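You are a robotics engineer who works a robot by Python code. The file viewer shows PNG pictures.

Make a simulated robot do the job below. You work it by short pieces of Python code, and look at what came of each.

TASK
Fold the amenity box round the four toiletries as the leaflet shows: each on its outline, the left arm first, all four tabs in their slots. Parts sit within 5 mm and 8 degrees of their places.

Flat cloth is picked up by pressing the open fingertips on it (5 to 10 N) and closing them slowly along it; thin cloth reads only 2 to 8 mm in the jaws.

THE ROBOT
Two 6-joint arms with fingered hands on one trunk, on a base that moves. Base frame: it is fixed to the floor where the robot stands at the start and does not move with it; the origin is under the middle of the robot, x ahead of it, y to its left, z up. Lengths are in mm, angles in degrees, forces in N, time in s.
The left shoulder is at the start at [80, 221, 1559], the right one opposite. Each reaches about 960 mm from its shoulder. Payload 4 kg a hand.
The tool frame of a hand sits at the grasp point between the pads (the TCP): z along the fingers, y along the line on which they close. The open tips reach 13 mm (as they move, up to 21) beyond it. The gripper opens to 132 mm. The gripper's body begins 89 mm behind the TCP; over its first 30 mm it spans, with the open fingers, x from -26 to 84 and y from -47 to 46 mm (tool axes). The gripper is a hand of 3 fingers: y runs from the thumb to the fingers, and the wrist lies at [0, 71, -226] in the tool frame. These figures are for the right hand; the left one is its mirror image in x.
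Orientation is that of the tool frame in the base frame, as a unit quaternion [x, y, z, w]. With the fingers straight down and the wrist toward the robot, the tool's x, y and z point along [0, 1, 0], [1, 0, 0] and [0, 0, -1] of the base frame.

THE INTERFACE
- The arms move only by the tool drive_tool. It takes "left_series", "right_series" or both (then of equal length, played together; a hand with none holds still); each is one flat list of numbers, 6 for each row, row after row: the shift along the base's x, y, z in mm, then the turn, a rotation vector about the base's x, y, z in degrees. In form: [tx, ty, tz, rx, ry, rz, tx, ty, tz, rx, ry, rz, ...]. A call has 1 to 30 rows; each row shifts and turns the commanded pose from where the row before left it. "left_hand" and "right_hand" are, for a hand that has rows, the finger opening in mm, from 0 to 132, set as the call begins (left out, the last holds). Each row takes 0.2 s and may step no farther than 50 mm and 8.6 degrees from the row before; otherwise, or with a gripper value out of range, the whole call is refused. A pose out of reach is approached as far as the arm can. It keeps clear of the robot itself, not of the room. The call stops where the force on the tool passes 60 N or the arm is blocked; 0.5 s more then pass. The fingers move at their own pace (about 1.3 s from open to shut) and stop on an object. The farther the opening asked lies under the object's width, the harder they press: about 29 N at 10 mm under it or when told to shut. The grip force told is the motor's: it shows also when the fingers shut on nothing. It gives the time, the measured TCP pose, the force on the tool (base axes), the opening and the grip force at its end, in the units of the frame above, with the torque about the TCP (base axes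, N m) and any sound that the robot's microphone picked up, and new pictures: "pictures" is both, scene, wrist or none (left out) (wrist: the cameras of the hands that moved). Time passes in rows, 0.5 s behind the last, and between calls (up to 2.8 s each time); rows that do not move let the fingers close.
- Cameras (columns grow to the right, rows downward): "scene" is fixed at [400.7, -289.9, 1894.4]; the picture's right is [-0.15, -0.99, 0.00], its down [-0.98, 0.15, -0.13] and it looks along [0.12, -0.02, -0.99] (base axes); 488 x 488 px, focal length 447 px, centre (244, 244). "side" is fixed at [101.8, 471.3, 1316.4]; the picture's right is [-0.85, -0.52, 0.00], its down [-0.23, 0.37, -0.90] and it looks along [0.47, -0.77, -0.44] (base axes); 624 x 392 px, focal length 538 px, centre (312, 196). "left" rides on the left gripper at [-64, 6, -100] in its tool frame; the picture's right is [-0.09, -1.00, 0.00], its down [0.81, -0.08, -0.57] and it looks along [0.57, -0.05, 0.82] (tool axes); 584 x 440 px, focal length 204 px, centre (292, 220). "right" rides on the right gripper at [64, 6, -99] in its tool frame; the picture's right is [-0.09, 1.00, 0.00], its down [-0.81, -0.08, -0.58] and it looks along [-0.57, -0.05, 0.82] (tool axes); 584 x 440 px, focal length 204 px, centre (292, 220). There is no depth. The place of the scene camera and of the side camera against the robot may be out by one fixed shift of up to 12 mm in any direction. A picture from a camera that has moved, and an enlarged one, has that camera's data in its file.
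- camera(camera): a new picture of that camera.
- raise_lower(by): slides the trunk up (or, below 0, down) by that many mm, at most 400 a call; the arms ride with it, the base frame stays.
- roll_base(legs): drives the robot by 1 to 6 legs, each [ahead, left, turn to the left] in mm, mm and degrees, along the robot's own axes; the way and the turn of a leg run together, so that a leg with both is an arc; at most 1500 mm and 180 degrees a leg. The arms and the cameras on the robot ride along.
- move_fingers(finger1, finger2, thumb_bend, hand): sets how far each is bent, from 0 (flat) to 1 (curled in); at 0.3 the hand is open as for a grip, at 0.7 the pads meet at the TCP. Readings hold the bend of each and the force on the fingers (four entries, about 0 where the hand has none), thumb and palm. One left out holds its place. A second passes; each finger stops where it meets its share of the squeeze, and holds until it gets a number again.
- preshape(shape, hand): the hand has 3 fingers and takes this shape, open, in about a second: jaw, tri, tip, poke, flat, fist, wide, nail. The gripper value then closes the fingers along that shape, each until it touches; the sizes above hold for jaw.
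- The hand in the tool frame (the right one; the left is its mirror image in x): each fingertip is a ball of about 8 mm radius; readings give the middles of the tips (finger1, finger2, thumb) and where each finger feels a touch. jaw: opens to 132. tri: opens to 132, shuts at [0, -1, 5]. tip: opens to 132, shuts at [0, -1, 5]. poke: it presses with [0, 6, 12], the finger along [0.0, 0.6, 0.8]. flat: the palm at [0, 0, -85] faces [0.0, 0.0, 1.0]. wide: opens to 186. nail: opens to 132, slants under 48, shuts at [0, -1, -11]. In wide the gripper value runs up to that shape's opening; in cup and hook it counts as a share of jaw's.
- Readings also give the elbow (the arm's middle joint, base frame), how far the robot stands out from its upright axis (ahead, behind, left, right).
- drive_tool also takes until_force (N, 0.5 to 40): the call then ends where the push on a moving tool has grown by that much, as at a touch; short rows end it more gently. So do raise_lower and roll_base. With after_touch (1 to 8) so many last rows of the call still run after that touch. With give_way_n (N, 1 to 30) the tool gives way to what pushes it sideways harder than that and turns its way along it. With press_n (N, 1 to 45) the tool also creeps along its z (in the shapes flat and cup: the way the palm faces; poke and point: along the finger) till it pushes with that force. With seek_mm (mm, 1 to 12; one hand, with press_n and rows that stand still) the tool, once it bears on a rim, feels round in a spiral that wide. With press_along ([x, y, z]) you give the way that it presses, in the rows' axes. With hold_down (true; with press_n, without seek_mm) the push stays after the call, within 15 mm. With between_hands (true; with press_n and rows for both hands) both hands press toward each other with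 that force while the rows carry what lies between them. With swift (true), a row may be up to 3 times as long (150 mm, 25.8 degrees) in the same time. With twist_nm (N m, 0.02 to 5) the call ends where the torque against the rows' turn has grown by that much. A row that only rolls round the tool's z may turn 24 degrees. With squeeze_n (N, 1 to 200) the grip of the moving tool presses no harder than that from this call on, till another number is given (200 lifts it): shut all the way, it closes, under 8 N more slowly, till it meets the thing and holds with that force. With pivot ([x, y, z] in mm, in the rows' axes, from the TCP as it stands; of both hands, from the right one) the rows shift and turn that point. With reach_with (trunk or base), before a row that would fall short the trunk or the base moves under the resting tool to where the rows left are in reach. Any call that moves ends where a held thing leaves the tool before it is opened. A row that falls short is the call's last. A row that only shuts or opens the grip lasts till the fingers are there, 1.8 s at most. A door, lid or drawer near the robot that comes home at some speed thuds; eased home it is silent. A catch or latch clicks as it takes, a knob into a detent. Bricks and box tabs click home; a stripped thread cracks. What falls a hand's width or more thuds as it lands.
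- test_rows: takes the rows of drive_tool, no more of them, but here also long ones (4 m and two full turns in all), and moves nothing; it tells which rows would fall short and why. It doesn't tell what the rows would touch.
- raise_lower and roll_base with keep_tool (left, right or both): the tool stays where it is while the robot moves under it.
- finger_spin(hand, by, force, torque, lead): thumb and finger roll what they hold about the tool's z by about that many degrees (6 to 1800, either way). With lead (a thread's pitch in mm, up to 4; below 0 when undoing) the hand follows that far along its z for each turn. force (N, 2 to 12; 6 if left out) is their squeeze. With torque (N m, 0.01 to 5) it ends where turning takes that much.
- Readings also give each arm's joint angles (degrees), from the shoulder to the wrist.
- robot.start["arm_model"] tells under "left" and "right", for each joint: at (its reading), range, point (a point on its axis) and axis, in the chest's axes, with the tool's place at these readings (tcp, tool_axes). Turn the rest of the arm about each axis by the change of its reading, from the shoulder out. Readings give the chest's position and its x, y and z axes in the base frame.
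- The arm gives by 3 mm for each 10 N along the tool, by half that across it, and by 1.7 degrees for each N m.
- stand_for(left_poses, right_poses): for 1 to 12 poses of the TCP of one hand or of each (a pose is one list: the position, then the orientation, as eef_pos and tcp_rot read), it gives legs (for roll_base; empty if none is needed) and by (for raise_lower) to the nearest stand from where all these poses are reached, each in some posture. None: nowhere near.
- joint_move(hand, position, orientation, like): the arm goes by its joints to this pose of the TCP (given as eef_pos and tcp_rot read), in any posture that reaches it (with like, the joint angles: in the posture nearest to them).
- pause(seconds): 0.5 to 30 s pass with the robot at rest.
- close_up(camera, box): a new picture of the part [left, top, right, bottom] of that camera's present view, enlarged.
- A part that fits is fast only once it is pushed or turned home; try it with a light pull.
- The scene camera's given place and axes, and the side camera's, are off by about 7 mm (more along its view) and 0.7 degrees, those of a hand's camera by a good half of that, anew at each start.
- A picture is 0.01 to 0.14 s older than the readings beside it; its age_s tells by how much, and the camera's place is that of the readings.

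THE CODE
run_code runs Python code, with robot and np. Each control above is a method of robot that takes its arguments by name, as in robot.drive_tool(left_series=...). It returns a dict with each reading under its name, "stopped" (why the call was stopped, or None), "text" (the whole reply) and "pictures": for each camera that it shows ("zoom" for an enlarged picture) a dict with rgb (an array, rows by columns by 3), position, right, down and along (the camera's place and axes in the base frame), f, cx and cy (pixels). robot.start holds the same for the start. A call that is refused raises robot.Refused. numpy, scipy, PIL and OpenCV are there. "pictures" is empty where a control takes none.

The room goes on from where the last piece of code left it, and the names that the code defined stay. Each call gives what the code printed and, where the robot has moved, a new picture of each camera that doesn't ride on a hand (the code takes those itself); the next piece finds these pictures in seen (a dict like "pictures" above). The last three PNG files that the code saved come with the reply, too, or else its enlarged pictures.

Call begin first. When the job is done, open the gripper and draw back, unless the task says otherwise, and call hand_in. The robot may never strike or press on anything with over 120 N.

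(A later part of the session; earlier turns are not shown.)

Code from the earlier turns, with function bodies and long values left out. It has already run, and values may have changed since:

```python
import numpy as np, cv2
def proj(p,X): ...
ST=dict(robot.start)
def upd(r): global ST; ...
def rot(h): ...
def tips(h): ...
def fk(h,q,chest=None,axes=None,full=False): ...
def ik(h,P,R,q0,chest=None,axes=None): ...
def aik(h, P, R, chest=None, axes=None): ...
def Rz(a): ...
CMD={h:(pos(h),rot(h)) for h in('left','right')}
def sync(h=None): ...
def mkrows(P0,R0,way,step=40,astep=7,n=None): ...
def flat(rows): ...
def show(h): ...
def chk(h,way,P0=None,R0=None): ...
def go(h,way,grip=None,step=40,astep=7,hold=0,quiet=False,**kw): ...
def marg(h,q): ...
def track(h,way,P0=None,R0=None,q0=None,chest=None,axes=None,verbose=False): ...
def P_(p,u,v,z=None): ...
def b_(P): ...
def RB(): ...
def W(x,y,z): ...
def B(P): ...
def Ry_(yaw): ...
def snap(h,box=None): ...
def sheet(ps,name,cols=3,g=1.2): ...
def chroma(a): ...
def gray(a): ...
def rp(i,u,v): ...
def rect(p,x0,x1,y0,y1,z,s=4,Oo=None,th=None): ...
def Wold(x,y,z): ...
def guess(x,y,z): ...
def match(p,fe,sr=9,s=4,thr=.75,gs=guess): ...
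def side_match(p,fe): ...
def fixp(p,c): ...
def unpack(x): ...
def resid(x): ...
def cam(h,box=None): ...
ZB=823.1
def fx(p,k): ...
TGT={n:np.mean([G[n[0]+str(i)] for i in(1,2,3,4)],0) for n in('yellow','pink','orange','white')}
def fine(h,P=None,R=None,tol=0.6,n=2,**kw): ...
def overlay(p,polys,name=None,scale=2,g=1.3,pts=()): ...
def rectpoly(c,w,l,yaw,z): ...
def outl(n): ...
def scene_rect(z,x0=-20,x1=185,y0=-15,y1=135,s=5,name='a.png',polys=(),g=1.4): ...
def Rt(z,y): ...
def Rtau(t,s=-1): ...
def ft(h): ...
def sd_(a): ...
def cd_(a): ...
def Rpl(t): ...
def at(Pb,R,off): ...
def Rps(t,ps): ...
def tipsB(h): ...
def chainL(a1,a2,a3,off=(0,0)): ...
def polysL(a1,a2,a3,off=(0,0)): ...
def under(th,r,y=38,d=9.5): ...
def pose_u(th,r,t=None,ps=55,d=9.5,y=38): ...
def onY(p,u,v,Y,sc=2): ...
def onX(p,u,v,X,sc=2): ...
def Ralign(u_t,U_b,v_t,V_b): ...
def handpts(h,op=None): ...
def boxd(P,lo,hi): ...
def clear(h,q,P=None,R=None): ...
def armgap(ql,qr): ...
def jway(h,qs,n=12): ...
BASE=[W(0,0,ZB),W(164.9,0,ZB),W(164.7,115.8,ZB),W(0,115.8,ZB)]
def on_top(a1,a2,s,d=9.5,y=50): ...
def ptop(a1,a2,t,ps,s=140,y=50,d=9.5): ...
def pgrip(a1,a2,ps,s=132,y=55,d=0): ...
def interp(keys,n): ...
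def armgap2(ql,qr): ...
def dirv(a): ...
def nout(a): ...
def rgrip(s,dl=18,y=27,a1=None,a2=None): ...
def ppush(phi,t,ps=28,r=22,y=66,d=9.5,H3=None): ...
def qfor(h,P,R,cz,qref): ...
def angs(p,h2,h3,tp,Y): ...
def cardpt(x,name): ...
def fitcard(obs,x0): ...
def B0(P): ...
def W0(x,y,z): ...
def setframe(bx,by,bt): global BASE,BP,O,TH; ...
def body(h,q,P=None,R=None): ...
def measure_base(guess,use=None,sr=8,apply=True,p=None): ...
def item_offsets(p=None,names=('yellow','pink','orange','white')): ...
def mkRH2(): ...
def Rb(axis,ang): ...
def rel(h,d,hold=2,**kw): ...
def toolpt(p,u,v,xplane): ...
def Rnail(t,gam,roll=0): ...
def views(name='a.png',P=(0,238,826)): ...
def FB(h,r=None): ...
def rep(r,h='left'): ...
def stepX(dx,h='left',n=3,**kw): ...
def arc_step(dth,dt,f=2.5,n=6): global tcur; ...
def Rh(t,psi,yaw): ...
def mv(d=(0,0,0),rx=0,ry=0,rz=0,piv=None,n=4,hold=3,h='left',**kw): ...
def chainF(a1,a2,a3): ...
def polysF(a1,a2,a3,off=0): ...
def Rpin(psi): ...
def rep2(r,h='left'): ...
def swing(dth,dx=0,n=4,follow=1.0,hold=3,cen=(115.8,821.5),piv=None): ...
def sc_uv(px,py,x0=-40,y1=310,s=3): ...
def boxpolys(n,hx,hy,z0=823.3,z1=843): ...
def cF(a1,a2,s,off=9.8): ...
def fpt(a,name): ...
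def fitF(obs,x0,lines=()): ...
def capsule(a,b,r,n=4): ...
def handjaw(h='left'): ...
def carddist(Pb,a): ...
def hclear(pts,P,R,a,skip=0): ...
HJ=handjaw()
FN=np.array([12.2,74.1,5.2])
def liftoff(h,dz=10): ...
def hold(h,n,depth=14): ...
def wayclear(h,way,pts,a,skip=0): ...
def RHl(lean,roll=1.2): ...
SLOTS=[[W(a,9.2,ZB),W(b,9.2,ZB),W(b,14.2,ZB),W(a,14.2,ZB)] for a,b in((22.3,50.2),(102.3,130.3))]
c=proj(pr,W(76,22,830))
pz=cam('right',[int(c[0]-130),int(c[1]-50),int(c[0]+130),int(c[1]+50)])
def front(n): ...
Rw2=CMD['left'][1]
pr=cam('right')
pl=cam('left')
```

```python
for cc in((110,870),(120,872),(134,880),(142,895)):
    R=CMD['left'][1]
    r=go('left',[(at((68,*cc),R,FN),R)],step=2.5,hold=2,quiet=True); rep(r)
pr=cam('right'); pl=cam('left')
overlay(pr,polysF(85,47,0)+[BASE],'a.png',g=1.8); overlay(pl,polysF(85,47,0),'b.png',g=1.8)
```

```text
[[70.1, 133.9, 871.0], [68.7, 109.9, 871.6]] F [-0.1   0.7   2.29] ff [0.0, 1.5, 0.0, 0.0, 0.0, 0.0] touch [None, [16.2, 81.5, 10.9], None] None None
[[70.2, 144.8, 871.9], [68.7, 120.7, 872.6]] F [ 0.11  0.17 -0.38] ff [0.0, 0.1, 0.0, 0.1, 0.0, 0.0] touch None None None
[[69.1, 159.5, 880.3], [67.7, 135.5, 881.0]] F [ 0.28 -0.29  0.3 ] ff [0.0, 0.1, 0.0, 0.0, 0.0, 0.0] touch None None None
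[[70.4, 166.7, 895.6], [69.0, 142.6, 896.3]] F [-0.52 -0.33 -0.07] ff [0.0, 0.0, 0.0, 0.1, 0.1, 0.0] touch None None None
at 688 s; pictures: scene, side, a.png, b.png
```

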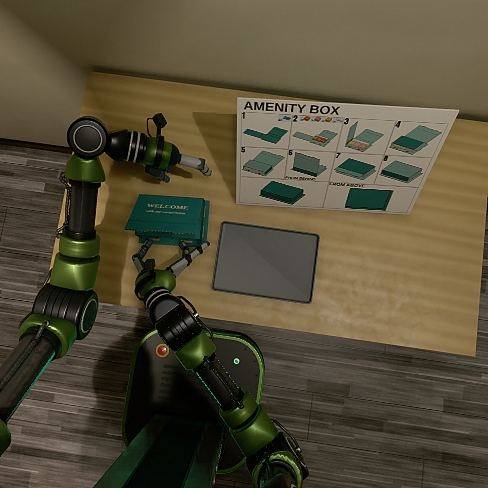

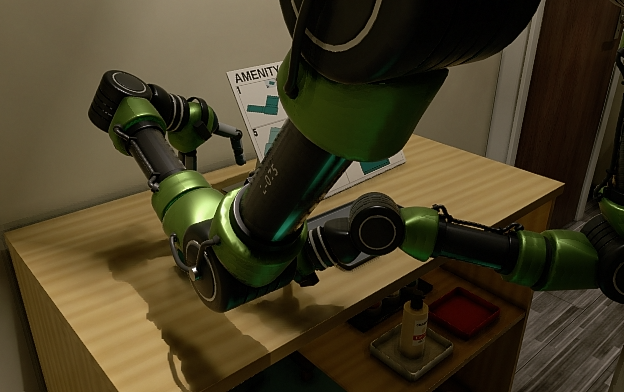

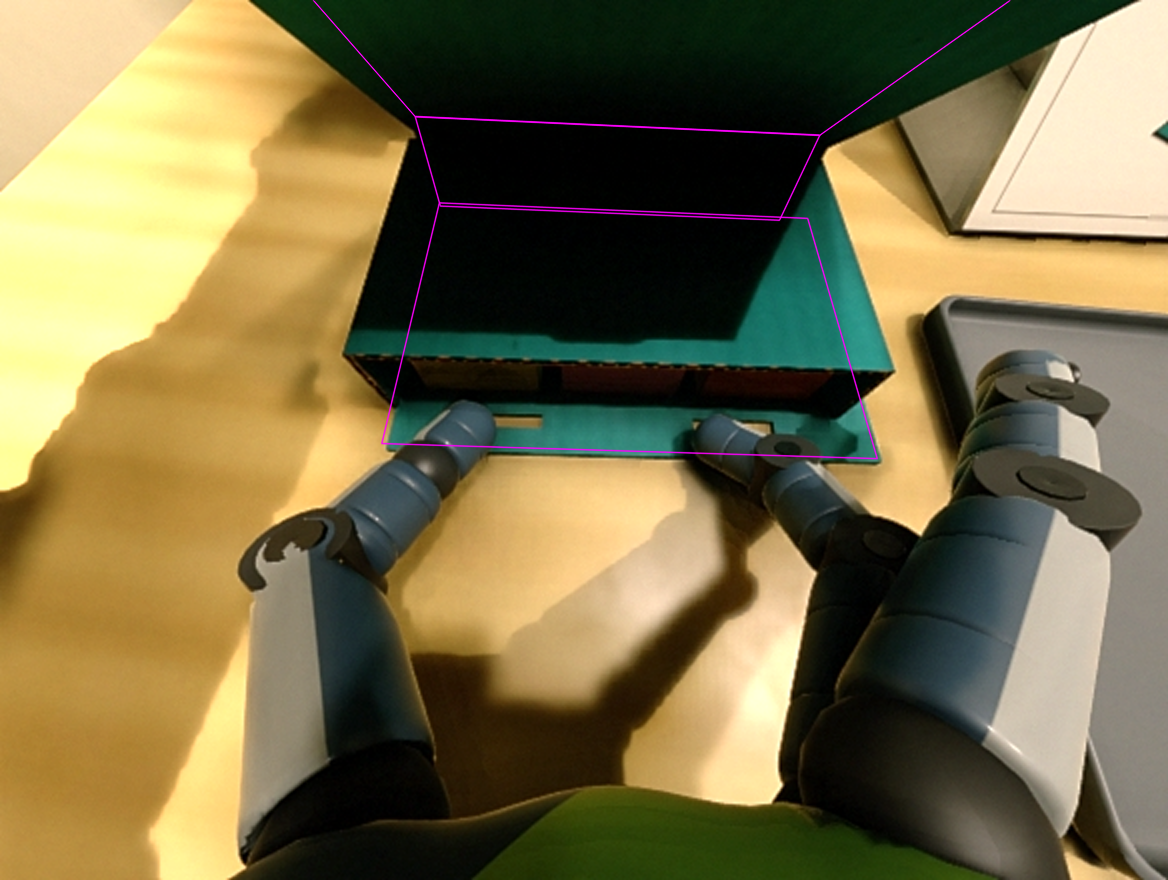

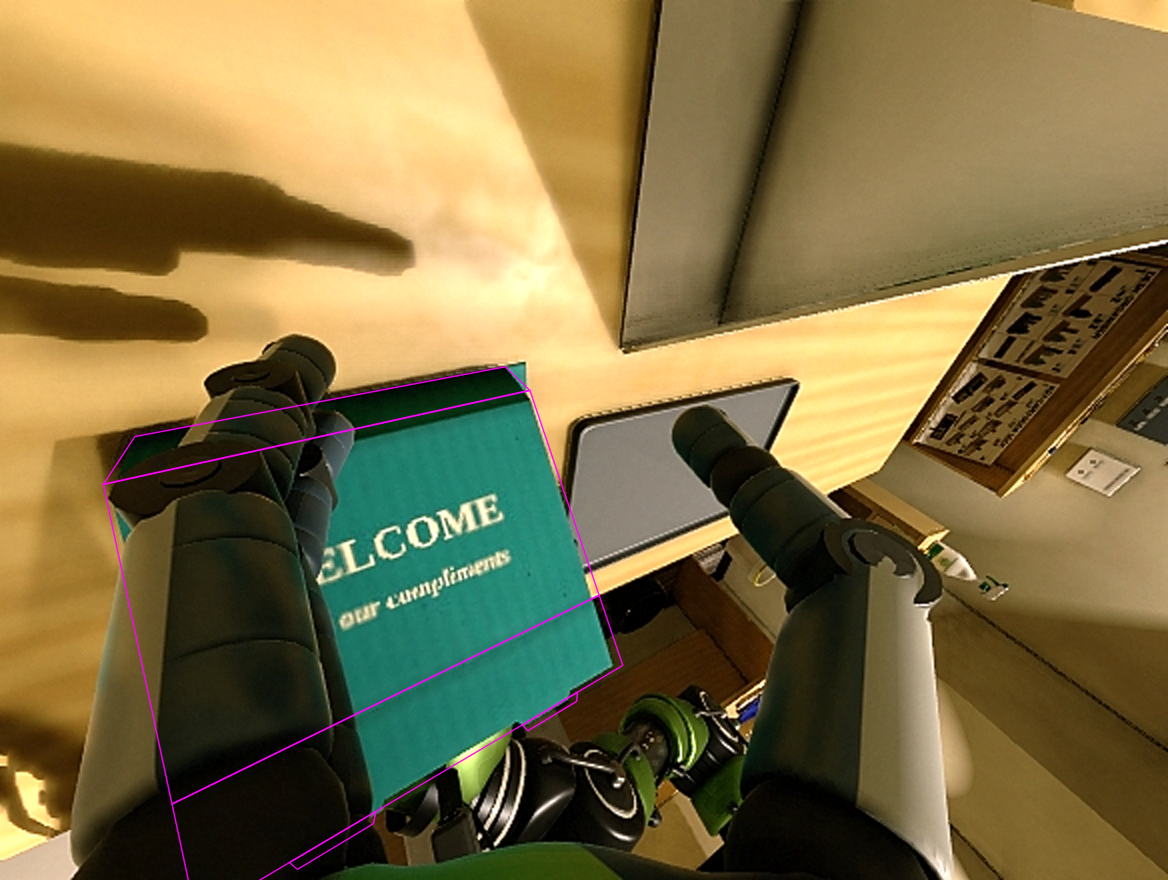

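```python
print(fitF([(pl,'2R',(527,399)),(pl,'3R',(593,600)),(pl,'eR',(612,667)),(pr,'2L',(414,133)),(pr,'2R',(826,147))],[90,48,0],[(pr,'2L','3L',(249,0)),(pr,'2R','3R',(1140,0))]))
qr=np.array(ST['right_joint angles']); q=np.array(ST['left_joint angles'])
Rc=Rh(40,4,0)
for a2 in(40,48,60,72,86):
    cc=cF(93,a2,66,off=10.5); P=at((72,*cc),Rc,FN); q,m=qfor('left',P,Rc,ST['chest position'][2],q); print(a2,cc.round(1),q.round(),round(m),armgap2(q,qr),clear('left',q),hclear(HJ,P,Rc,(93,a2,0),skip=3), B0(fk('left',q,full=True)[2][3]).round())
```

```text
(array([97.8, 39.3, -4.7]), array([ 2.1,  2.1, -1. ,  0.2,  0.4, -0.6, -0.4, -1.7, -0.3,  0.7, -0.3,
       -0. ]))
40 [ 76.7 910.9] [ -1.  17.   0. 102.  78. -90. 115.] 25 (82, 14, 8) {'table': 82, 'leaf': 114} (np.float64(12.7), 3, np.float64(82.2)) [ -93. -249.  958.]
48 [ 69.3 905.1] [ -1.  15.   0. 103.  78. -90. 115.] 25 (82, 14, 8) {'table': 76, 'leaf': 117} (np.float64(15.0), 3, np.float64(76.5)) [ -93. -257.  955.]
60 [ 60.  894.8] [ -1.  14.   0. 104.  78. -89. 114.] 26 (75, 1, 1) {'table': 66, 'leaf': 119} (np.float64(12.9), 11, np.float64(66.1)) [ -93. -269.  951.]
72 [ 53.  882.7] [ -1.  12.   0. 104.  78. -89. 112.] 26 (62, 1, 1) {'table': 54, 'leaf': 120} (np.float64(8.3), 11, np.float64(54.0)) [ -93. -279.  947.]
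86 [ 48.2 867.1] [ -2.  10.   0. 103.  78. -88. 110.] 27 (50, 1, 1) {'table': 38, 'leaf': 117} (np.float64(2.5), 11, np.float64(38.5)) [ -93. -288.  945.]
at 688 s; pictures: none, as the robot has not moved
```

```python
way=[(at((72,105,918),Rc,FN),Rc),(at((72,*cF(94,36,66,off=10.5)),Rc,FN),Rc)]
print(wayclear('left',way,HJ,(95,42,0)))
go('left',way,step=10,astep=3,hold=2,quiet=True)
for a2 in(46,55,64,72):
    cc=cF(94,a2,66,off=10.5)
    r=go('left',[(at((72,*cc),Rc,FN),Rc)],step=2.5,hold=3,quiet=True); print(a2,cc.round(1),end=' '); rep(r)
print(ST['right_touch'] if 'right_touch' in r else None, ft('right'))
pr=cam('right'); pl=cam('left')
sheet([overlay(pr,polysF(94,72,0)+[BASE],None,scale=1,g=1.8),overlay(pl,polysF(94,72,0),None,scale=1,g=1.8)],'a.png',cols=2,g=1)
```

```text
((8.7, 0, 8, 9), 70.1)
46 [ 69.6 905.9] [[73.7, 94.8, 908.9], [73.4, 70.7, 907.7]] F [-0.21  0.5   0.34] ff [0.1, 0.7, 0.0, 0.0, 0.1, 0.0] touch [None, [15.9, 80.7, 11.1], None] None None
55 [ 62.3 898.4] [[73.0, 87.4, 900.1], [73.1, 64.0, 899.3]] F [0.32 1.21 0.78] ff [0.0, 1.2, 0.0, 0.0, 0.0, 0.0] touch [None, [15.5, 80.0, 10.7], None] None None
64 [ 56.2 889.9] [[72.5, 81.5, 893.4], [73.4, 58.4, 891.6]] F [0.14 1.46 1.52] ff [0.1, 1.7, 0.0, 0.0, 0.0, 0.0] touch [None, [16.1, 80.1, 12.0], None] None None
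72 [ 51.9 881.6] [[73.4, 78.5, 884.8], [74.3, 55.3, 883.0]] F [0.07 1.12 2.05] ff [0.0, 2.3, 0.0, 0.1, 0.0, 0.0] touch [None, [16.0, 79.8, 11.9], None] None None
[None, [-16.4, 38.2, 14.4], [-4.8, -42.3, 13.4]] [[12.6, 103.1, -13.5], [-11.8, 38.8, 4.9], [0.2, -38.4, 3.9]]
at 697 s; pictures: scene, side, a.png
```

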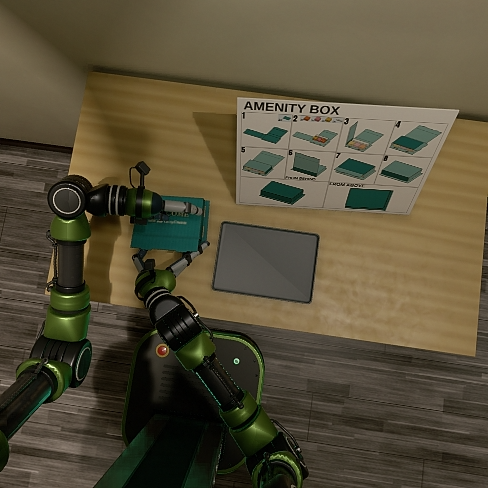

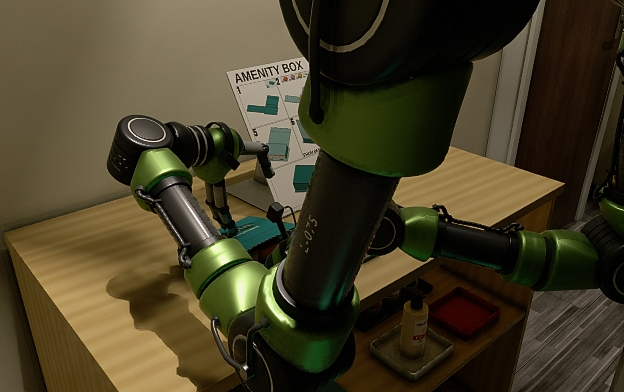

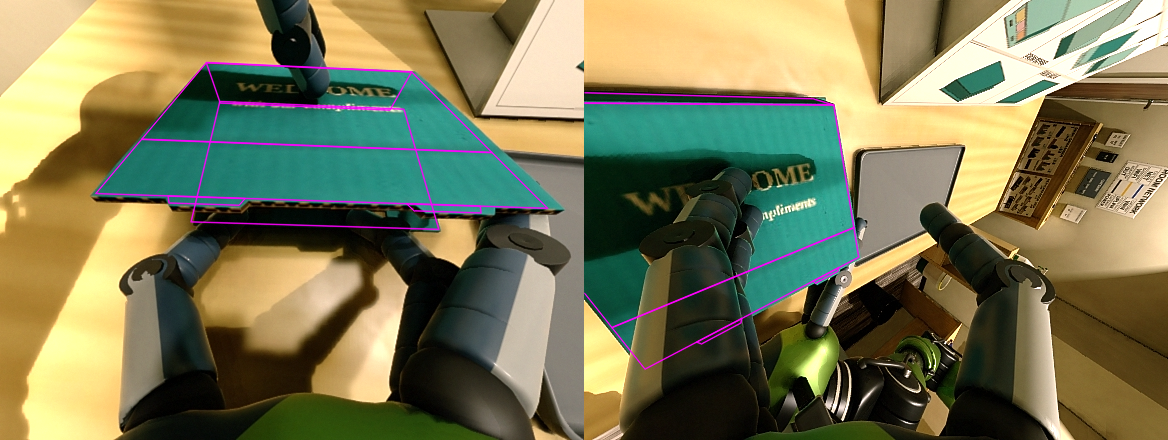

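```python
r=rel('left',[0,2,0],hold=3); rep(r)
liftoff('right',6)
rel('right',[0,-75,3],step=15,hold=1); print(tipsB('right'))
for a2 in(79,84):
    cc=cF(94,a2,66,off=10.5)+[2.5,0]
    r=go('left',[(at((72,*cc),Rc,FN),Rc)],step=2.0,hold=3,quiet=True); print(a2,cc.round(1),end=' '); rep(r)
r=go('left',[(CMD['left'][0]+[0,0,-9],None)],step=0.7,until_force=3,quiet=True); rep(r)
pr=cam('right'); pl=cam('left')
overlay(pr,polysF(94,86,0)+[BASE],'a.png',g=1.6); overlay(pl,polysF(94,86,0)+[BASE],'b.png',g=1.6)
```

```text
[[72.5, 78.1, 884.8], [73.5, 55.0, 883.2]] F [-0.   -0.26  1.36] ff [0.0, 1.5, 0.0, 0.0, 0.1, 0.1] touch [None, [15.2, 80.4, 12.1], None] None None
lifted 0.3
['stopped in row 4 (right hand): the held thing left the tool; the commanded pose is now the measured one']
STOPPED stopped in row 4 (right hand): the held thing left the tool; the commanded pose is now the measured one
[[173.09 -13.56 868.36]
 [113.46 -16.   831.44]
 [ 33.77 -15.67 832.04]]
79 [ 51.7 873.9] [[73.0, 76.6, 876.7], [73.9, 53.5, 875.1]] F [0.28 0.47 2.26] ff [0.0, 1.9, 0.0, 0.0, 0.0, 0.0] touch [None, [15.7, 80.2, 12.0], None] None None
84 [ 50.3 868.2] [[73.8, 75.8, 870.9], [74.7, 52.6, 869.2]] F [0.41 1.08 1.73] ff [0.0, 1.9, 0.1, 0.1, 0.0, 0.1] touch [None, [16.4, 79.1, 12.3], None] None None
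["stopped in row 9 (left hand): the force on the tool changed by as much as was asked; the commanded pose now lies on the row's line, as far along as the tool got"]
STOPPED stopped in row 9 (left hand): the force on the tool changed by as much as was asked; the commanded pose now lies on the row's line, as far along as the tool got
[[71.7, 76.3, 867.6], [73.4, 52.6, 867.3]] F [-0.13  0.59  1.3 ] ff [0.1, 1.2, 0.0, 0.1, 0.0, 0.0] touch [None, [16.0, 80.1, 12.6], None] stopped in row 9 (left hand): the force on the tool changed by as much as was asked; the commanded pose now lies on the row's line, as far along as the tool got None
at 706 s; pictures: scene, side, a.png, b.png
```

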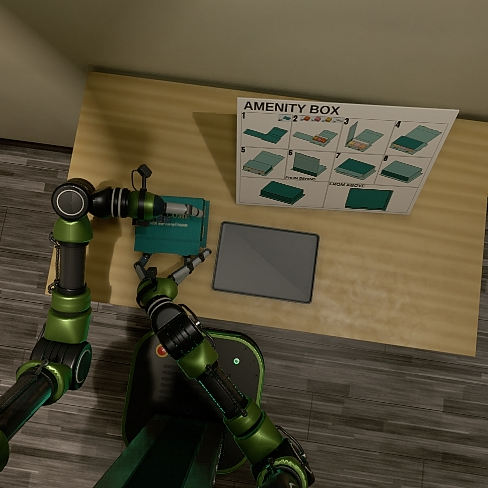

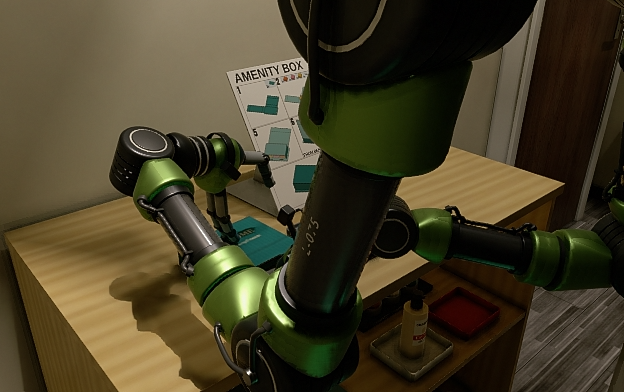

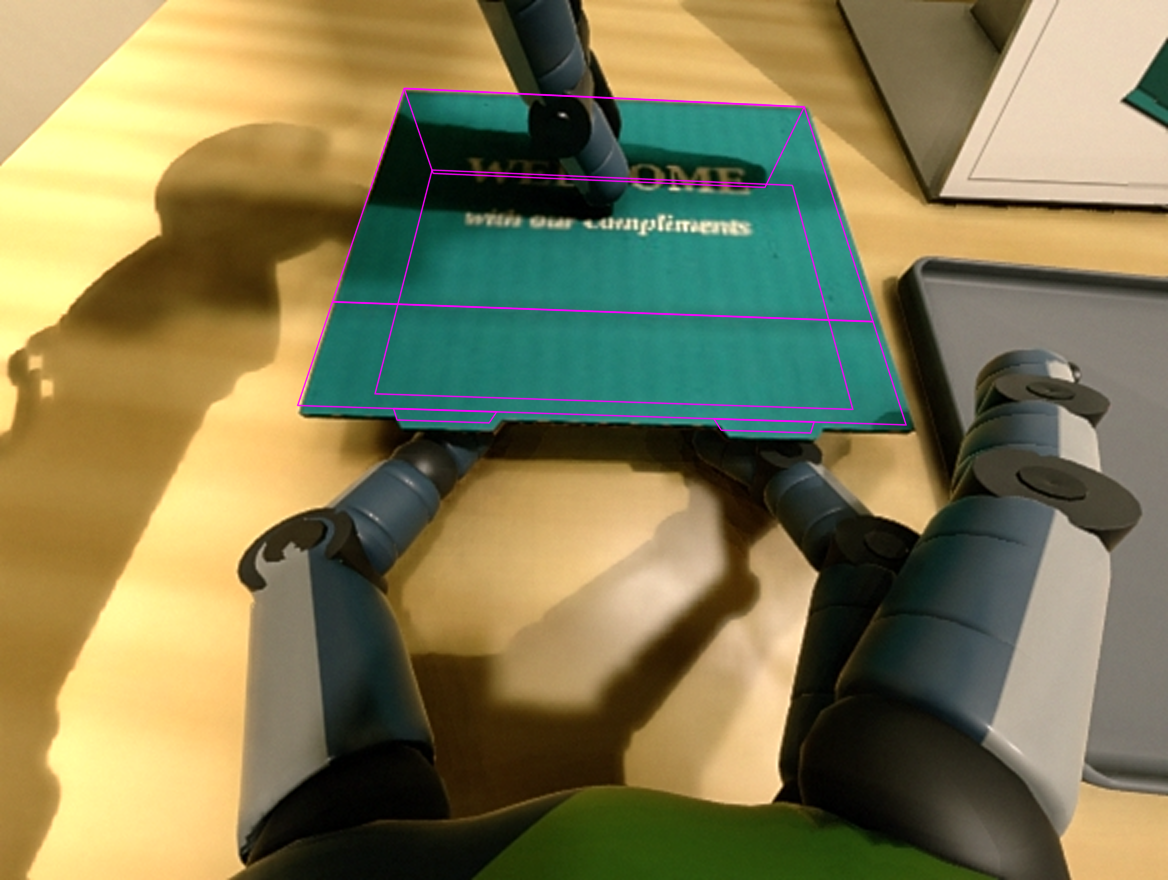

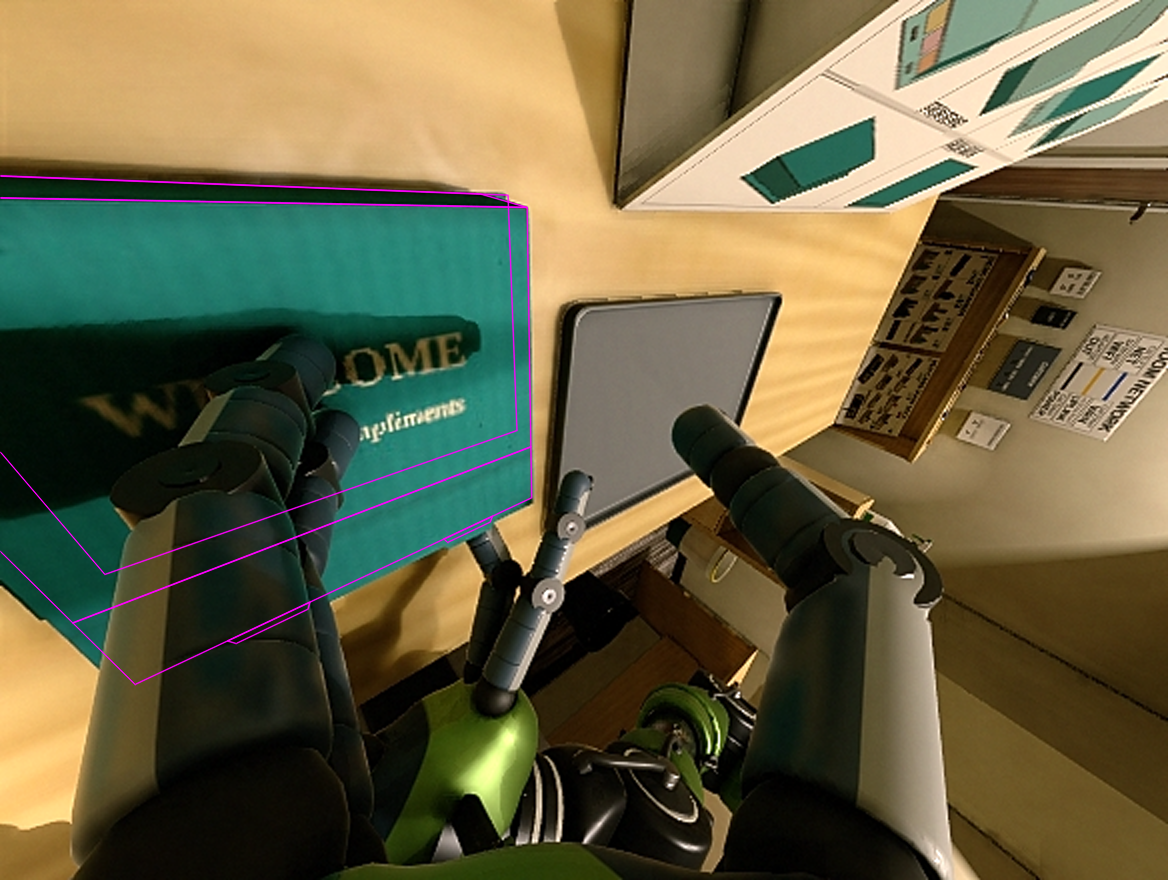

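```python
sync('right'); print(ST['right_force'],ST['right_finger forces'])
r=rel('right',[0,-25,3],step=12,hold=0); print(tipsB('right'))
r=rel('right',[0,-40,20],step=20,hold=2); print(tipsB('right'),ST['right_force'])
c=chainF(94,86,0)
raw,psn=scene_rect(856.9,x0=-30,x1=190,y0=-50,y1=140,s=5,name='b.png',polys=[[(0.6,c[1,0]),(153.2,c[1,0]),(153.2,c[2,0]),(0.6,c[2,0])],[(0.6,c[3,0]),(153.2,c[3,0]),(153.2,c[2,0]),(0.6,c[2,0])]])
raw,psn=scene_rect(ZB,x0=120,x1=190,y0=-50,y1=140,s=5,name='a.png',polys=[[(0,0),(164.9,0),(164.7,115.8),(0,115.8)]])
x=measure_base(BP,apply=False,use=['NR','FR'])
```

```text
[-0.2, -0.4, 0.4] [0.0, 0.0, 0.0, 0.0, 0.0, 0.0]
[[174.36 -40.07 872.03]
 [114.71 -42.46 835.13]
 [ 35.03 -42.13 835.76]]
[[174.09 -78.88 891.53]
 [114.45 -81.26 854.63]
 [ 34.76 -80.94 855.26]] [0.3, 0.1, 0.0]
base [-8.25 -2.46  4.17] n 2 res 0.1 {'NR': ([0.0, -0.6], 1.0), 'FR': ([-0.2, -0.8], 1.0)}
at 708 s; pictures: scene, side, b.png, a.png
```

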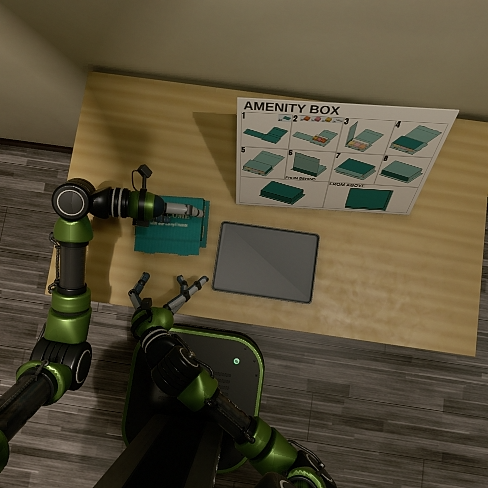

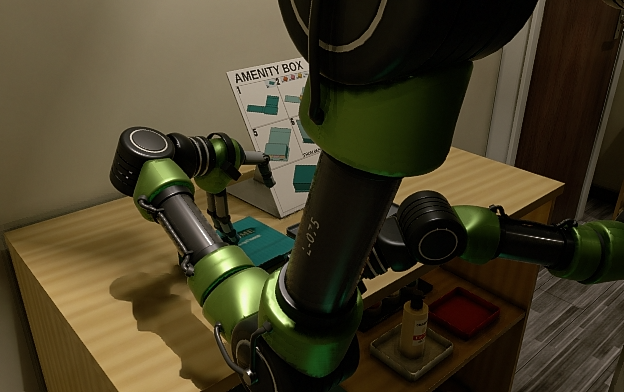

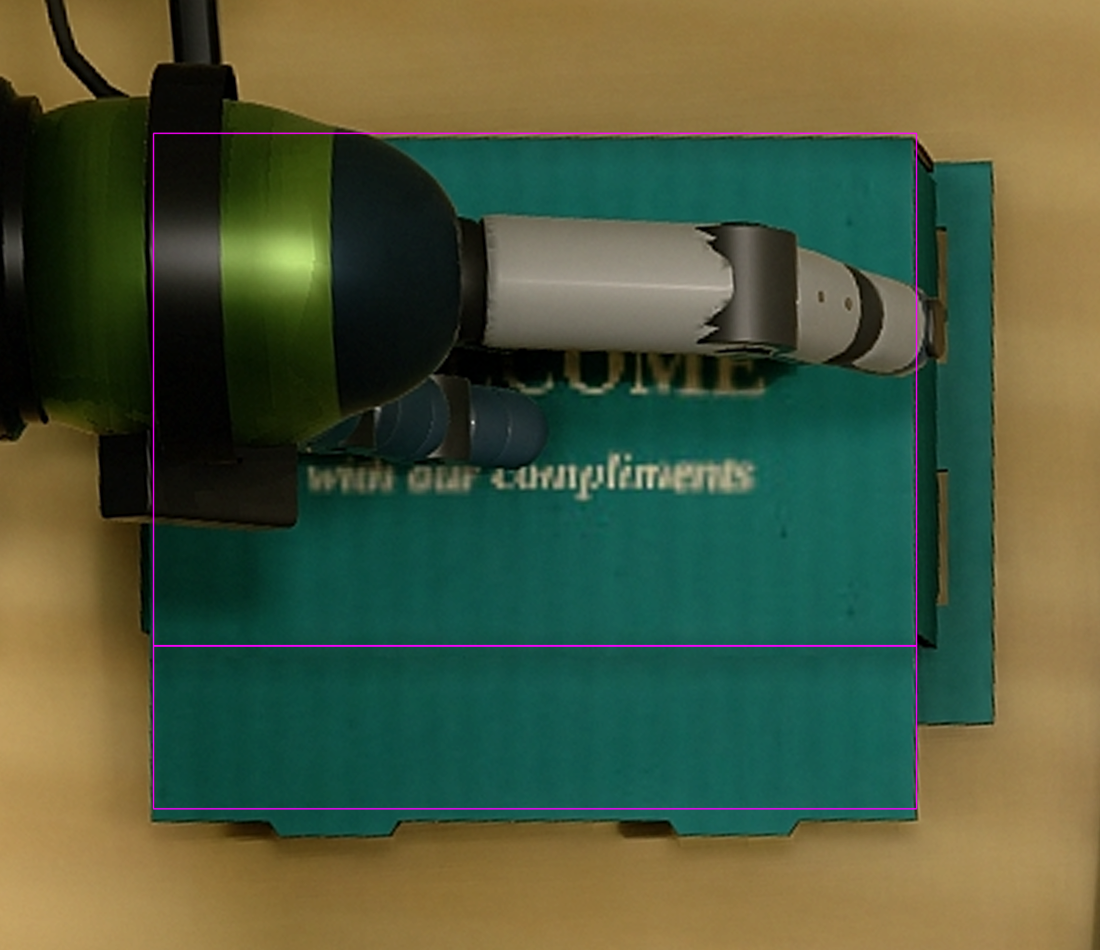

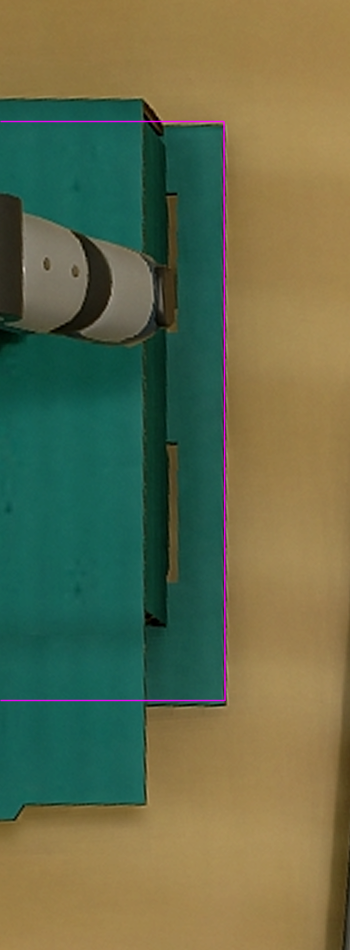

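```python
setframe(-8.25,-2.4,4.12)
def chainF(a1,a2,a3):
    p=np.array([115.8,ZB-1.5]); pts=[p]; a=0
    for L,d in((33.9,a1),(103.0,a2),(33.2,a3),(3.1,0)):
        a+=d; p=p+L*np.array([cd_(a),sd_(a)]); pts.append(p)
    return np.array(pts)
def cFl(a1,a2,a3,s,off):
    c=chainF(a1,a2,a3); ph=a1+a2+a3
    return c[2]+s*np.array([cd_(ph),sd_(ph)])+off*np.array([sd_(ph),-cd_(ph)])
FF=np.array([-11.7,73.8,5.2]); TH3=np.array([0,-75.4,4.3])
def Rstd(lam,yaw=0): return Rb([0,0,1],yaw)*Rt([0,sd_(lam),-cd_(lam)],[0,cd_(lam),sd_(lam)])
qr=np.array(ST['right_joint angles']); ql=np.array(ST['left_joint angles'])
for cz in(1306,1380,1440):
    R1=Rh(45,0,0); q1,m1=qfor('left',at((76,124,848),R1,FF),R1,cz,ql); print(cz,'L',q1.round(),round(m1))
    for lam,yaw in((35,0),(45,0),(45,20),(55,0)):
        out=[]
        for a2,a3 in((72,0),(85,60),(55,105)):
            R=Rstd(lam,yaw); q,m=qfor('right',at((76,*cFl(94.6,a2,a3,26,11.5)),R,TH3),R,cz,np.array([-40,0,0,110,20,-70,10.])); out.append((q.round().astype(int).tolist(),round(m)))
        print('   ',lam,yaw,out)
```

```text
1306 L [  0.  19.   0.  86.  84. -88. 105.] 27
    35 0 [([-36, 23, 0, 108, 4, -135, 35], -20), ([-36, 18, 0, 104, 3, -126, 34], -11), ([-35, 24, 0, 104, 4, -132, 33], -17)]
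    45 0 [([-40, 17, 0, 115, -4, -128, 33], -13), ([-40, 12, 0, 111, -3, -119, 34], -4), ([-38, 18, 0, 112, -3, -125, 32], -10)]
    45 20 [([-37, 16, 0, 117, -1, -128, 12], -13), ([-37, 11, 0, 113, -1, -119, 13], -4), ([-36, 17, 0, 113, -1, -125, 11], -10)]
    55 0 [([-43, 11, 0, 121, -11, -120, 33], -5), ([-44, 6, 0, 116, -10, -111, 35], 4), ([-42, 12, 0, 118, -10, -117, 32], -2)]
1380 L [  0.  18.   0.  74.  85. -87.  93.] 28
    35 0 [([-36, 17, 0, 102, 3, -123, 34], -8), ([-36, 14, 0, 96, 3, -115, 33], 0), ([-35, 19, 0, 98, 3, -121, 33], -6)]
    45 0 [([-39, 12, 0, 109, -3, -116, 34], -1), ([-40, 8, 0, 103, -3, -107, 35], 8), ([-38, 13, 0, 105, -3, -114, 33], 1)]
    45 20 [([-37, 10, 0, 111, -1, -116, 12], -1), ([-37, 7, 0, 105, -1, -107, 13], 8), ([-36, 12, 0, 107, -1, -114, 11], 1)]
    55 0 [([-43, 6, 0, 114, -10, -108, 35], 7), ([-44, 2, 0, 108, -9, -98, 37], 17), ([-42, 7, 0, 111, -9, -105, 34], 10)]
1440 L [  0.  20.   0.  61.  85. -86.  82.] 29
    35 0 [([-36, 15, 0, 95, 3, -114, 33], 1), ([-36, 13, 0, 88, 3, -105, 33], 10), ([-35, 16, 0, 91, 3, -112, 32], 3)]
    45 0 [([-39, 9, 0, 102, -3, -107, 34], 8), ([-40, 7, 0, 95, -3, -98, 35], 17), ([-38, 10, 0, 99, -3, -104, 33], 11)]
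    45 20 [([-37, 7, 0, 104, -1, -106, 13], 9), ([-37, 5, 0, 97, -1, -97, 13], 18), ([-36, 9, 0, 100, -1, -104, 11], 11)]
    55 0 [([-43, 3, 0, 107, -9, -98, 37], 17), ([-44, 1, 0, 99, -9, -89, 39], 26), ([-42, 4, 0, 103, -9, -96, 36], 19)]
at 708 s; pictures: none, as the robot has not moved
```

```python
for dz in(6,8,10):
    r=rel('left',[0,0.8*dz/6,dz],step=2,hold=3); rep(r)
r=upd(robot.raise_lower(by=165)); print(r['stopped'],ST['chest position']); sync('left'); sync('right')
upd(robot.preshape(shape='jaw',hand='right')); upd(robot.move_fingers(finger1=0.68,finger2=0.68,thumb_bend=0.3,hand='right')); print(ft('right'))
upd(robot.move_fingers(finger1=0.3,finger2=0.47,thumb_bend=0.4,hand='left')); print(ft('left'))
sync('left'); sync('right')
RR=Rstd(48)
wr=[(at((76,-75,925),RR,TH3),RR)]
print(chk('right',wr),track('right',wr))
R1=Rh(45,0,0)
wl=[(at((76,135,900),R1,FF),R1)]
print(chk('left',wl),track('left',wl)); print(tipsB('left'),tipsB('right'))
```

```text
[[72.6, 77.8, 873.3], [73.4, 54.3, 871.8]] F [-0.11 -0.25  0.59] ff [0.1, 0.9, 0.0, 0.0, 0.0, 0.0] touch [None, [16.7, 80.4, 12.3], None] None None
[[73.5, 79.4, 881.4], [74.3, 56.0, 879.9]] F [0.05 0.03 0.41] ff [0.1, 0.5, 0.0, 0.0, 0.1, 0.1] touch [None, [16.0, 80.2, 12.5], None] None None
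[[72.9, 79.8, 891.2], [73.8, 56.6, 890.4]] F [ 0.57  0.05 -0.56] ff [0.0, 0.0, 0.0, 0.1, 0.0, 0.0] touch None None None
None [98.3, -29.0, 1471.3]
[[12.6, 13.6, 5.9], [-13.2, 14.3, 5.8], [0.2, -75.1, 3.9]]
[[-11.7, 73.8, 5.3], [11.5, 46.0, 4.7], [-0.4, -58.3, 4.3]]
every row is in reach ((9.3, 5, 16), array([ -46.77,   -0.89,    0.  ,  112.54,   -5.53, -105.65,   40.93]))
every row is in reach ((26.6, 5, 0), array([  0.51,  21.15,   0.  ,  63.43,  85.25, -85.98,  84.96]))
[[  72.18   80.98 1056.21]
 [  93.07   56.56 1072.91]
 [ 172.87   63.77 1140.73]] [[  84.78  -68.57 1034.91]
 [  87.07  -81.02 1014.14]
 [  -0.93  -81.75 1015.86]]
at 720 s; pictures: scene, side
```

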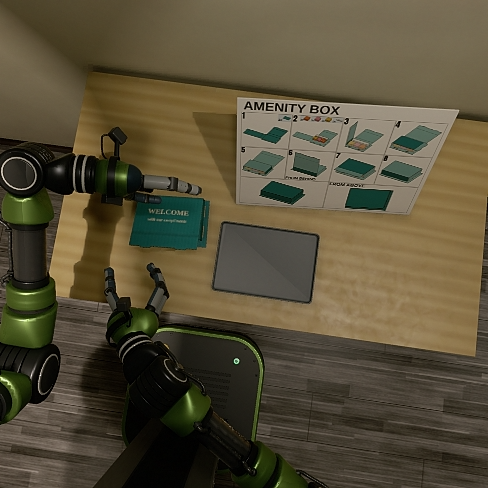

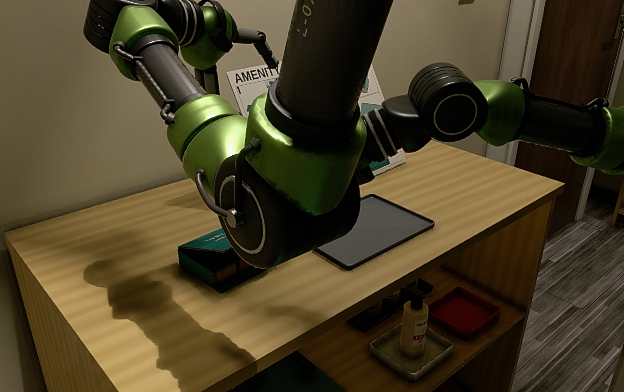

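```python
go('left',wl,step=25,astep=4,hold=1)
go('right',wr,step=20,astep=6,hold=3)
print(tipsB('left'),tipsB('right'))
go('left',[(at((76,128,866),R1,FF),R1)],step=8,hold=3,quiet=True); print(tipsB('left'))
pr=cam('right'); pl=cam('left')
overlay(pr,polysF(94,74,0)+[BASE],'a.png',g=1.6); overlay(pl,polysF(94,74,0)+[BASE],'b.png',g=1.6,pts=tips('left'))
```

```text
left pos [ 675.9 -183.6  956.5] F [0.0, -0.2, 0.4] gap 117.9 gf 0.0 q [0.9, 20.2, 0.0, 65.3, 85.5, -86.7, 85.7]
right pos [ 540.9 -102.3  985. ] F [0.8, -0.9, 0.0] gap 72.6 gf 0.1 q [-47.9, -1.0, 0.0, 113.1, -5.9, -106.0, 41.8]
[[ 76.22 133.31 900.51]
 [ 95.32 110.07 920.66]
 [168.58 121.8  994.93]] [[ 63.11 -15.85 991.27]
 [ 87.41 -16.11 990.33]
 [ 74.94 -75.38 926.47]]
[[ 76.21 126.96 867.31]
 [ 95.32 103.71 887.46]
 [168.57 115.44 961.73]]
at 727 s; pictures: scene, side, a.png, b.png
```

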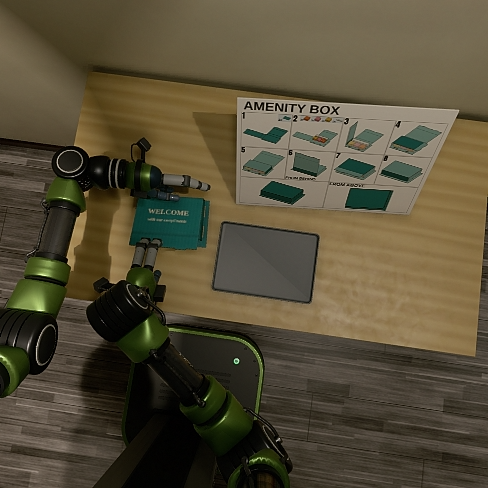

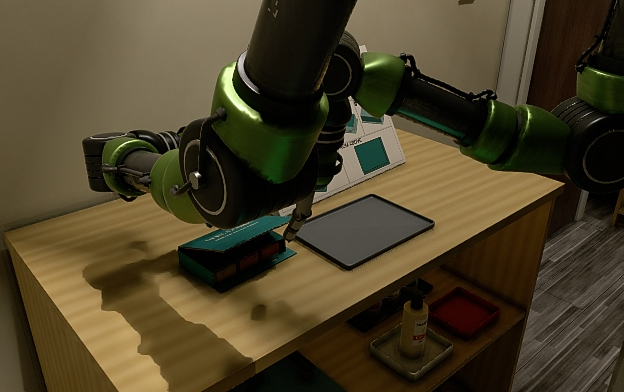

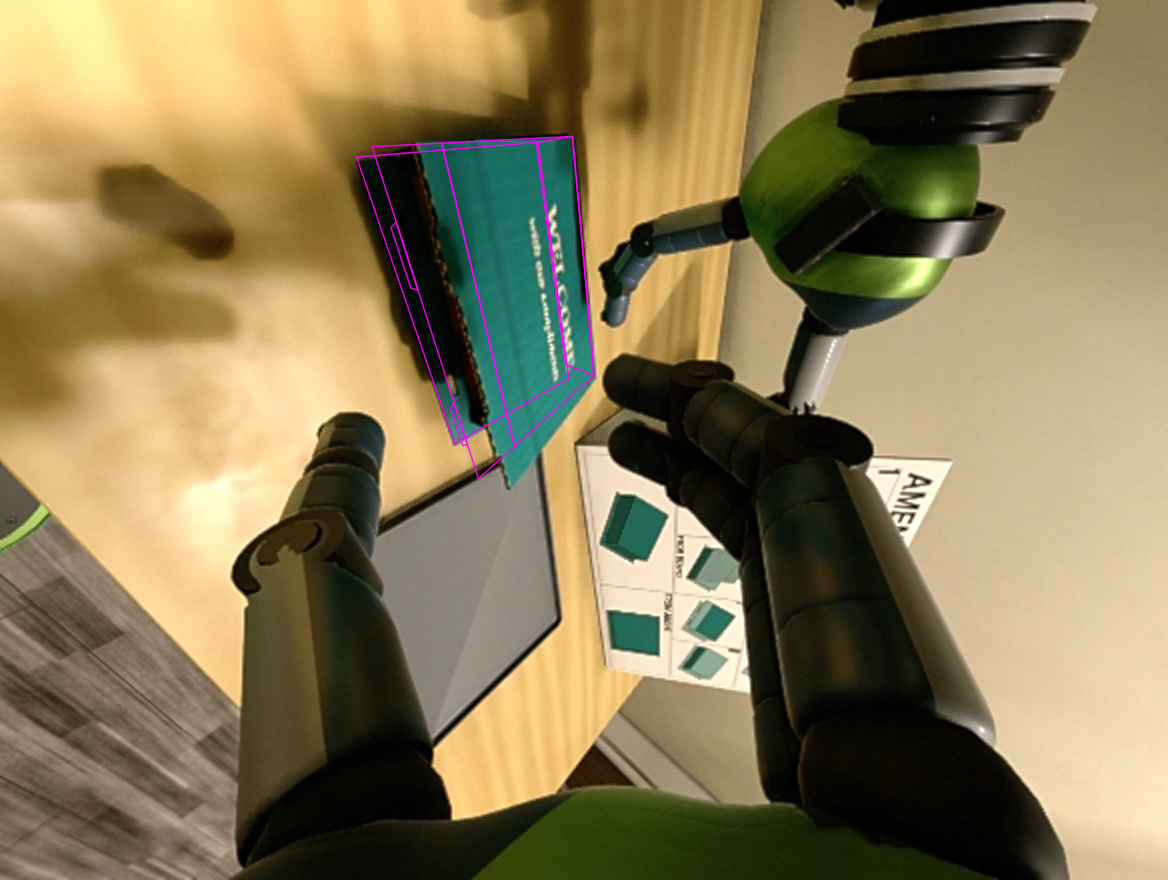

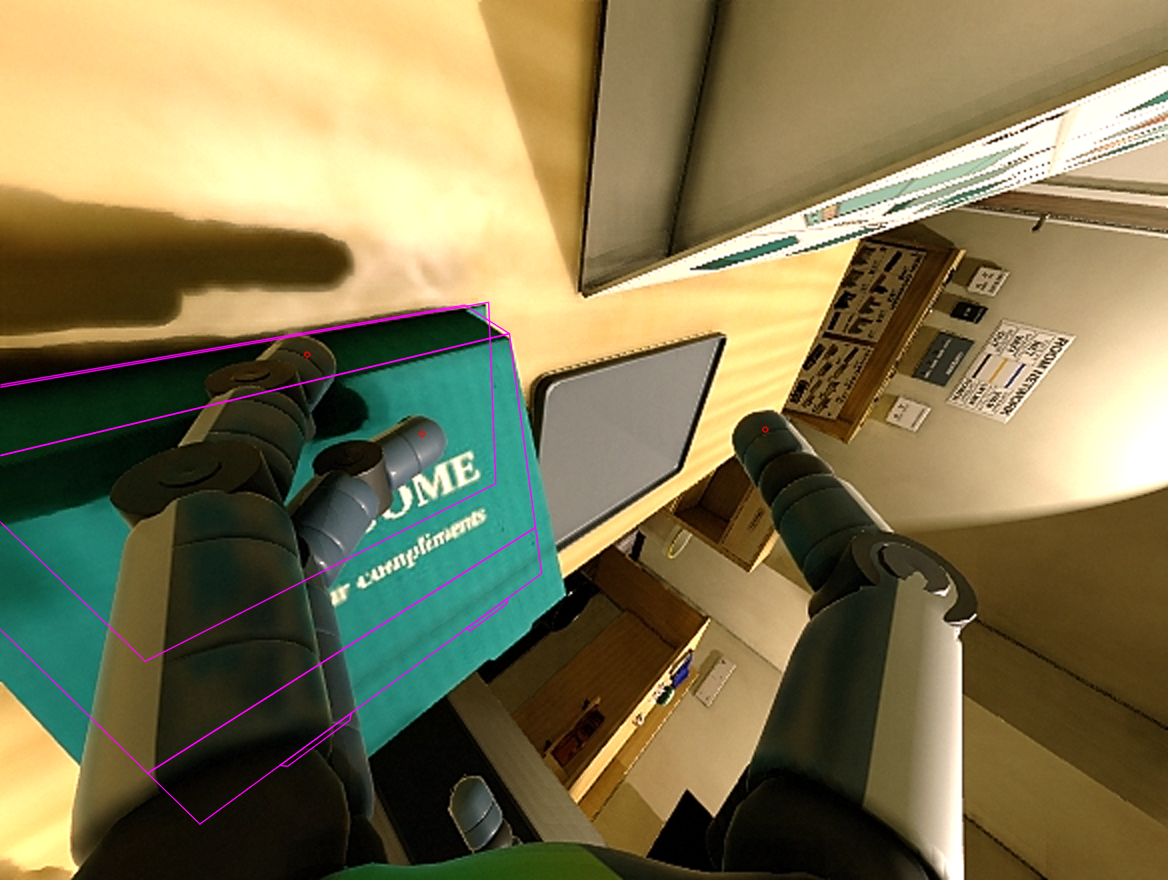

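```python
def repR(r):
    print('R',tipsB('right')[2].round(1).tolist(),'F',FB('right',r),'ff',ST['right_finger forces'][4],'touch',(r.get('right_touch') or [0,0,0])[2],'| L',tipsB('left')[0].round(1).tolist(),RB().inv().apply(ST['left_force']).round(1),ST['left_finger forces'][:2],r['stopped'],r.get('heard'))
def thumb_to(c,step=2,X=76,hold=3,**kw):
    r=go('right',[(at((X,*c),RR,TH3),RR)],step=step,hold=hold,quiet=True,**kw); repR(r); return r
go('right',[(at((76,*cFl(94.6,58,0,27,12)),RR,TH3),RR)],step=12,hold=2,quiet=True); print(tipsB('right')[2],cFl(94.6,58,0,27,12))
for a2 in(66,73,79,83):
    c=cFl(94.6,a2,0,27,12); print(c.round(1),end=' '); thumb_to(c,step=3)
go('left',[(at((76,126,853),R1,FF),R1)],step=3,hold=3,quiet=True); print(tipsB('left'))
r=go('left',[(CMD['left'][0]+[0,0,-9],None)],step=0.7,until_force=2.0,quiet=True); rep(r)
pl=cam('left'); c=proj(pl,W(80,118,850))
pz=cam('left',[int(c[0]-70),int(c[1]-52),int(c[0]+70),int(c[1]+53)])
overlay(pz,polysF(94.6,84,0)+[BASE],'a.png',g=1.8,pts=tips('left'))
overlay(cam('right'),polysF(94.6,84,0)+[BASE],'b.png',g=1.6,pts=tips('right'))
```

```text
[ 75.18   3.88 926.5 ] [  3.19 925.87]
[ -5.6 909.9] R [75.5, -6.6, 910.9] F [0.03 0.07 0.42] ff 0.2 touch 0 | L [76.2, 127.0, 867.3] [ 0.2  0.3 -0.3] [0.1, 0.0] None None
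[-11.3 895. ] R [74.0, -8.1, 896.8] F [-0.03  0.11  0.27] ff 0.3 touch [-1.1, -82.8, 10.3] | L [76.2, 127.0, 867.3] [ 0.8 -0.6  0.2] [0.0, 0.0] None None
[-14.8 881.8] R [76.1, -13.8, 881.6] F [-0.47  0.38  0.26] ff 0.5 touch [-2.2, -84.5, 9.6] | L [76.2, 127.0, 867.3] [-0.1 -0.1 -1.1] [0.0, 0.0] None None
[-16.3 872.8] R [74.2, -16.1, 873.6] F [0.11 0.29 0.86] ff 0.7 touch [0.1, -85.0, 9.7] | L [76.2, 127.0, 867.3] [-0.7 -0.5  0.2] [0.0, 0.0] None None
[[ 75.23 124.48 855.41]
 [ 94.33 101.24 875.56]
 [167.59 112.97 949.83]]
["stopped in row 13 (left hand): the force on the tool changed by as much as was asked; the commanded pose now lies on the row's line, as far along as the tool got"]
STOPPED stopped in row 13 (left hand): the force on the tool changed by as much as was asked; the commanded pose now lies on the row's line, as far along as the tool got
[[75.5, 124.8, 847.2], [94.6, 101.6, 867.4]] F [ 0.73 -0.04  3.1 ] ff [0.0, 2.8, 0.0, 0.0, 0.0, 0.1] touch [None, [14.7, 48.1, 13.4], None] stopped in row 13 (left hand): the force on the tool changed by as much as was asked; the commanded pose now lies on the row's line, as far along as the tool got None
at 742 s; pictures: scene, side, a.png, b.png
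```

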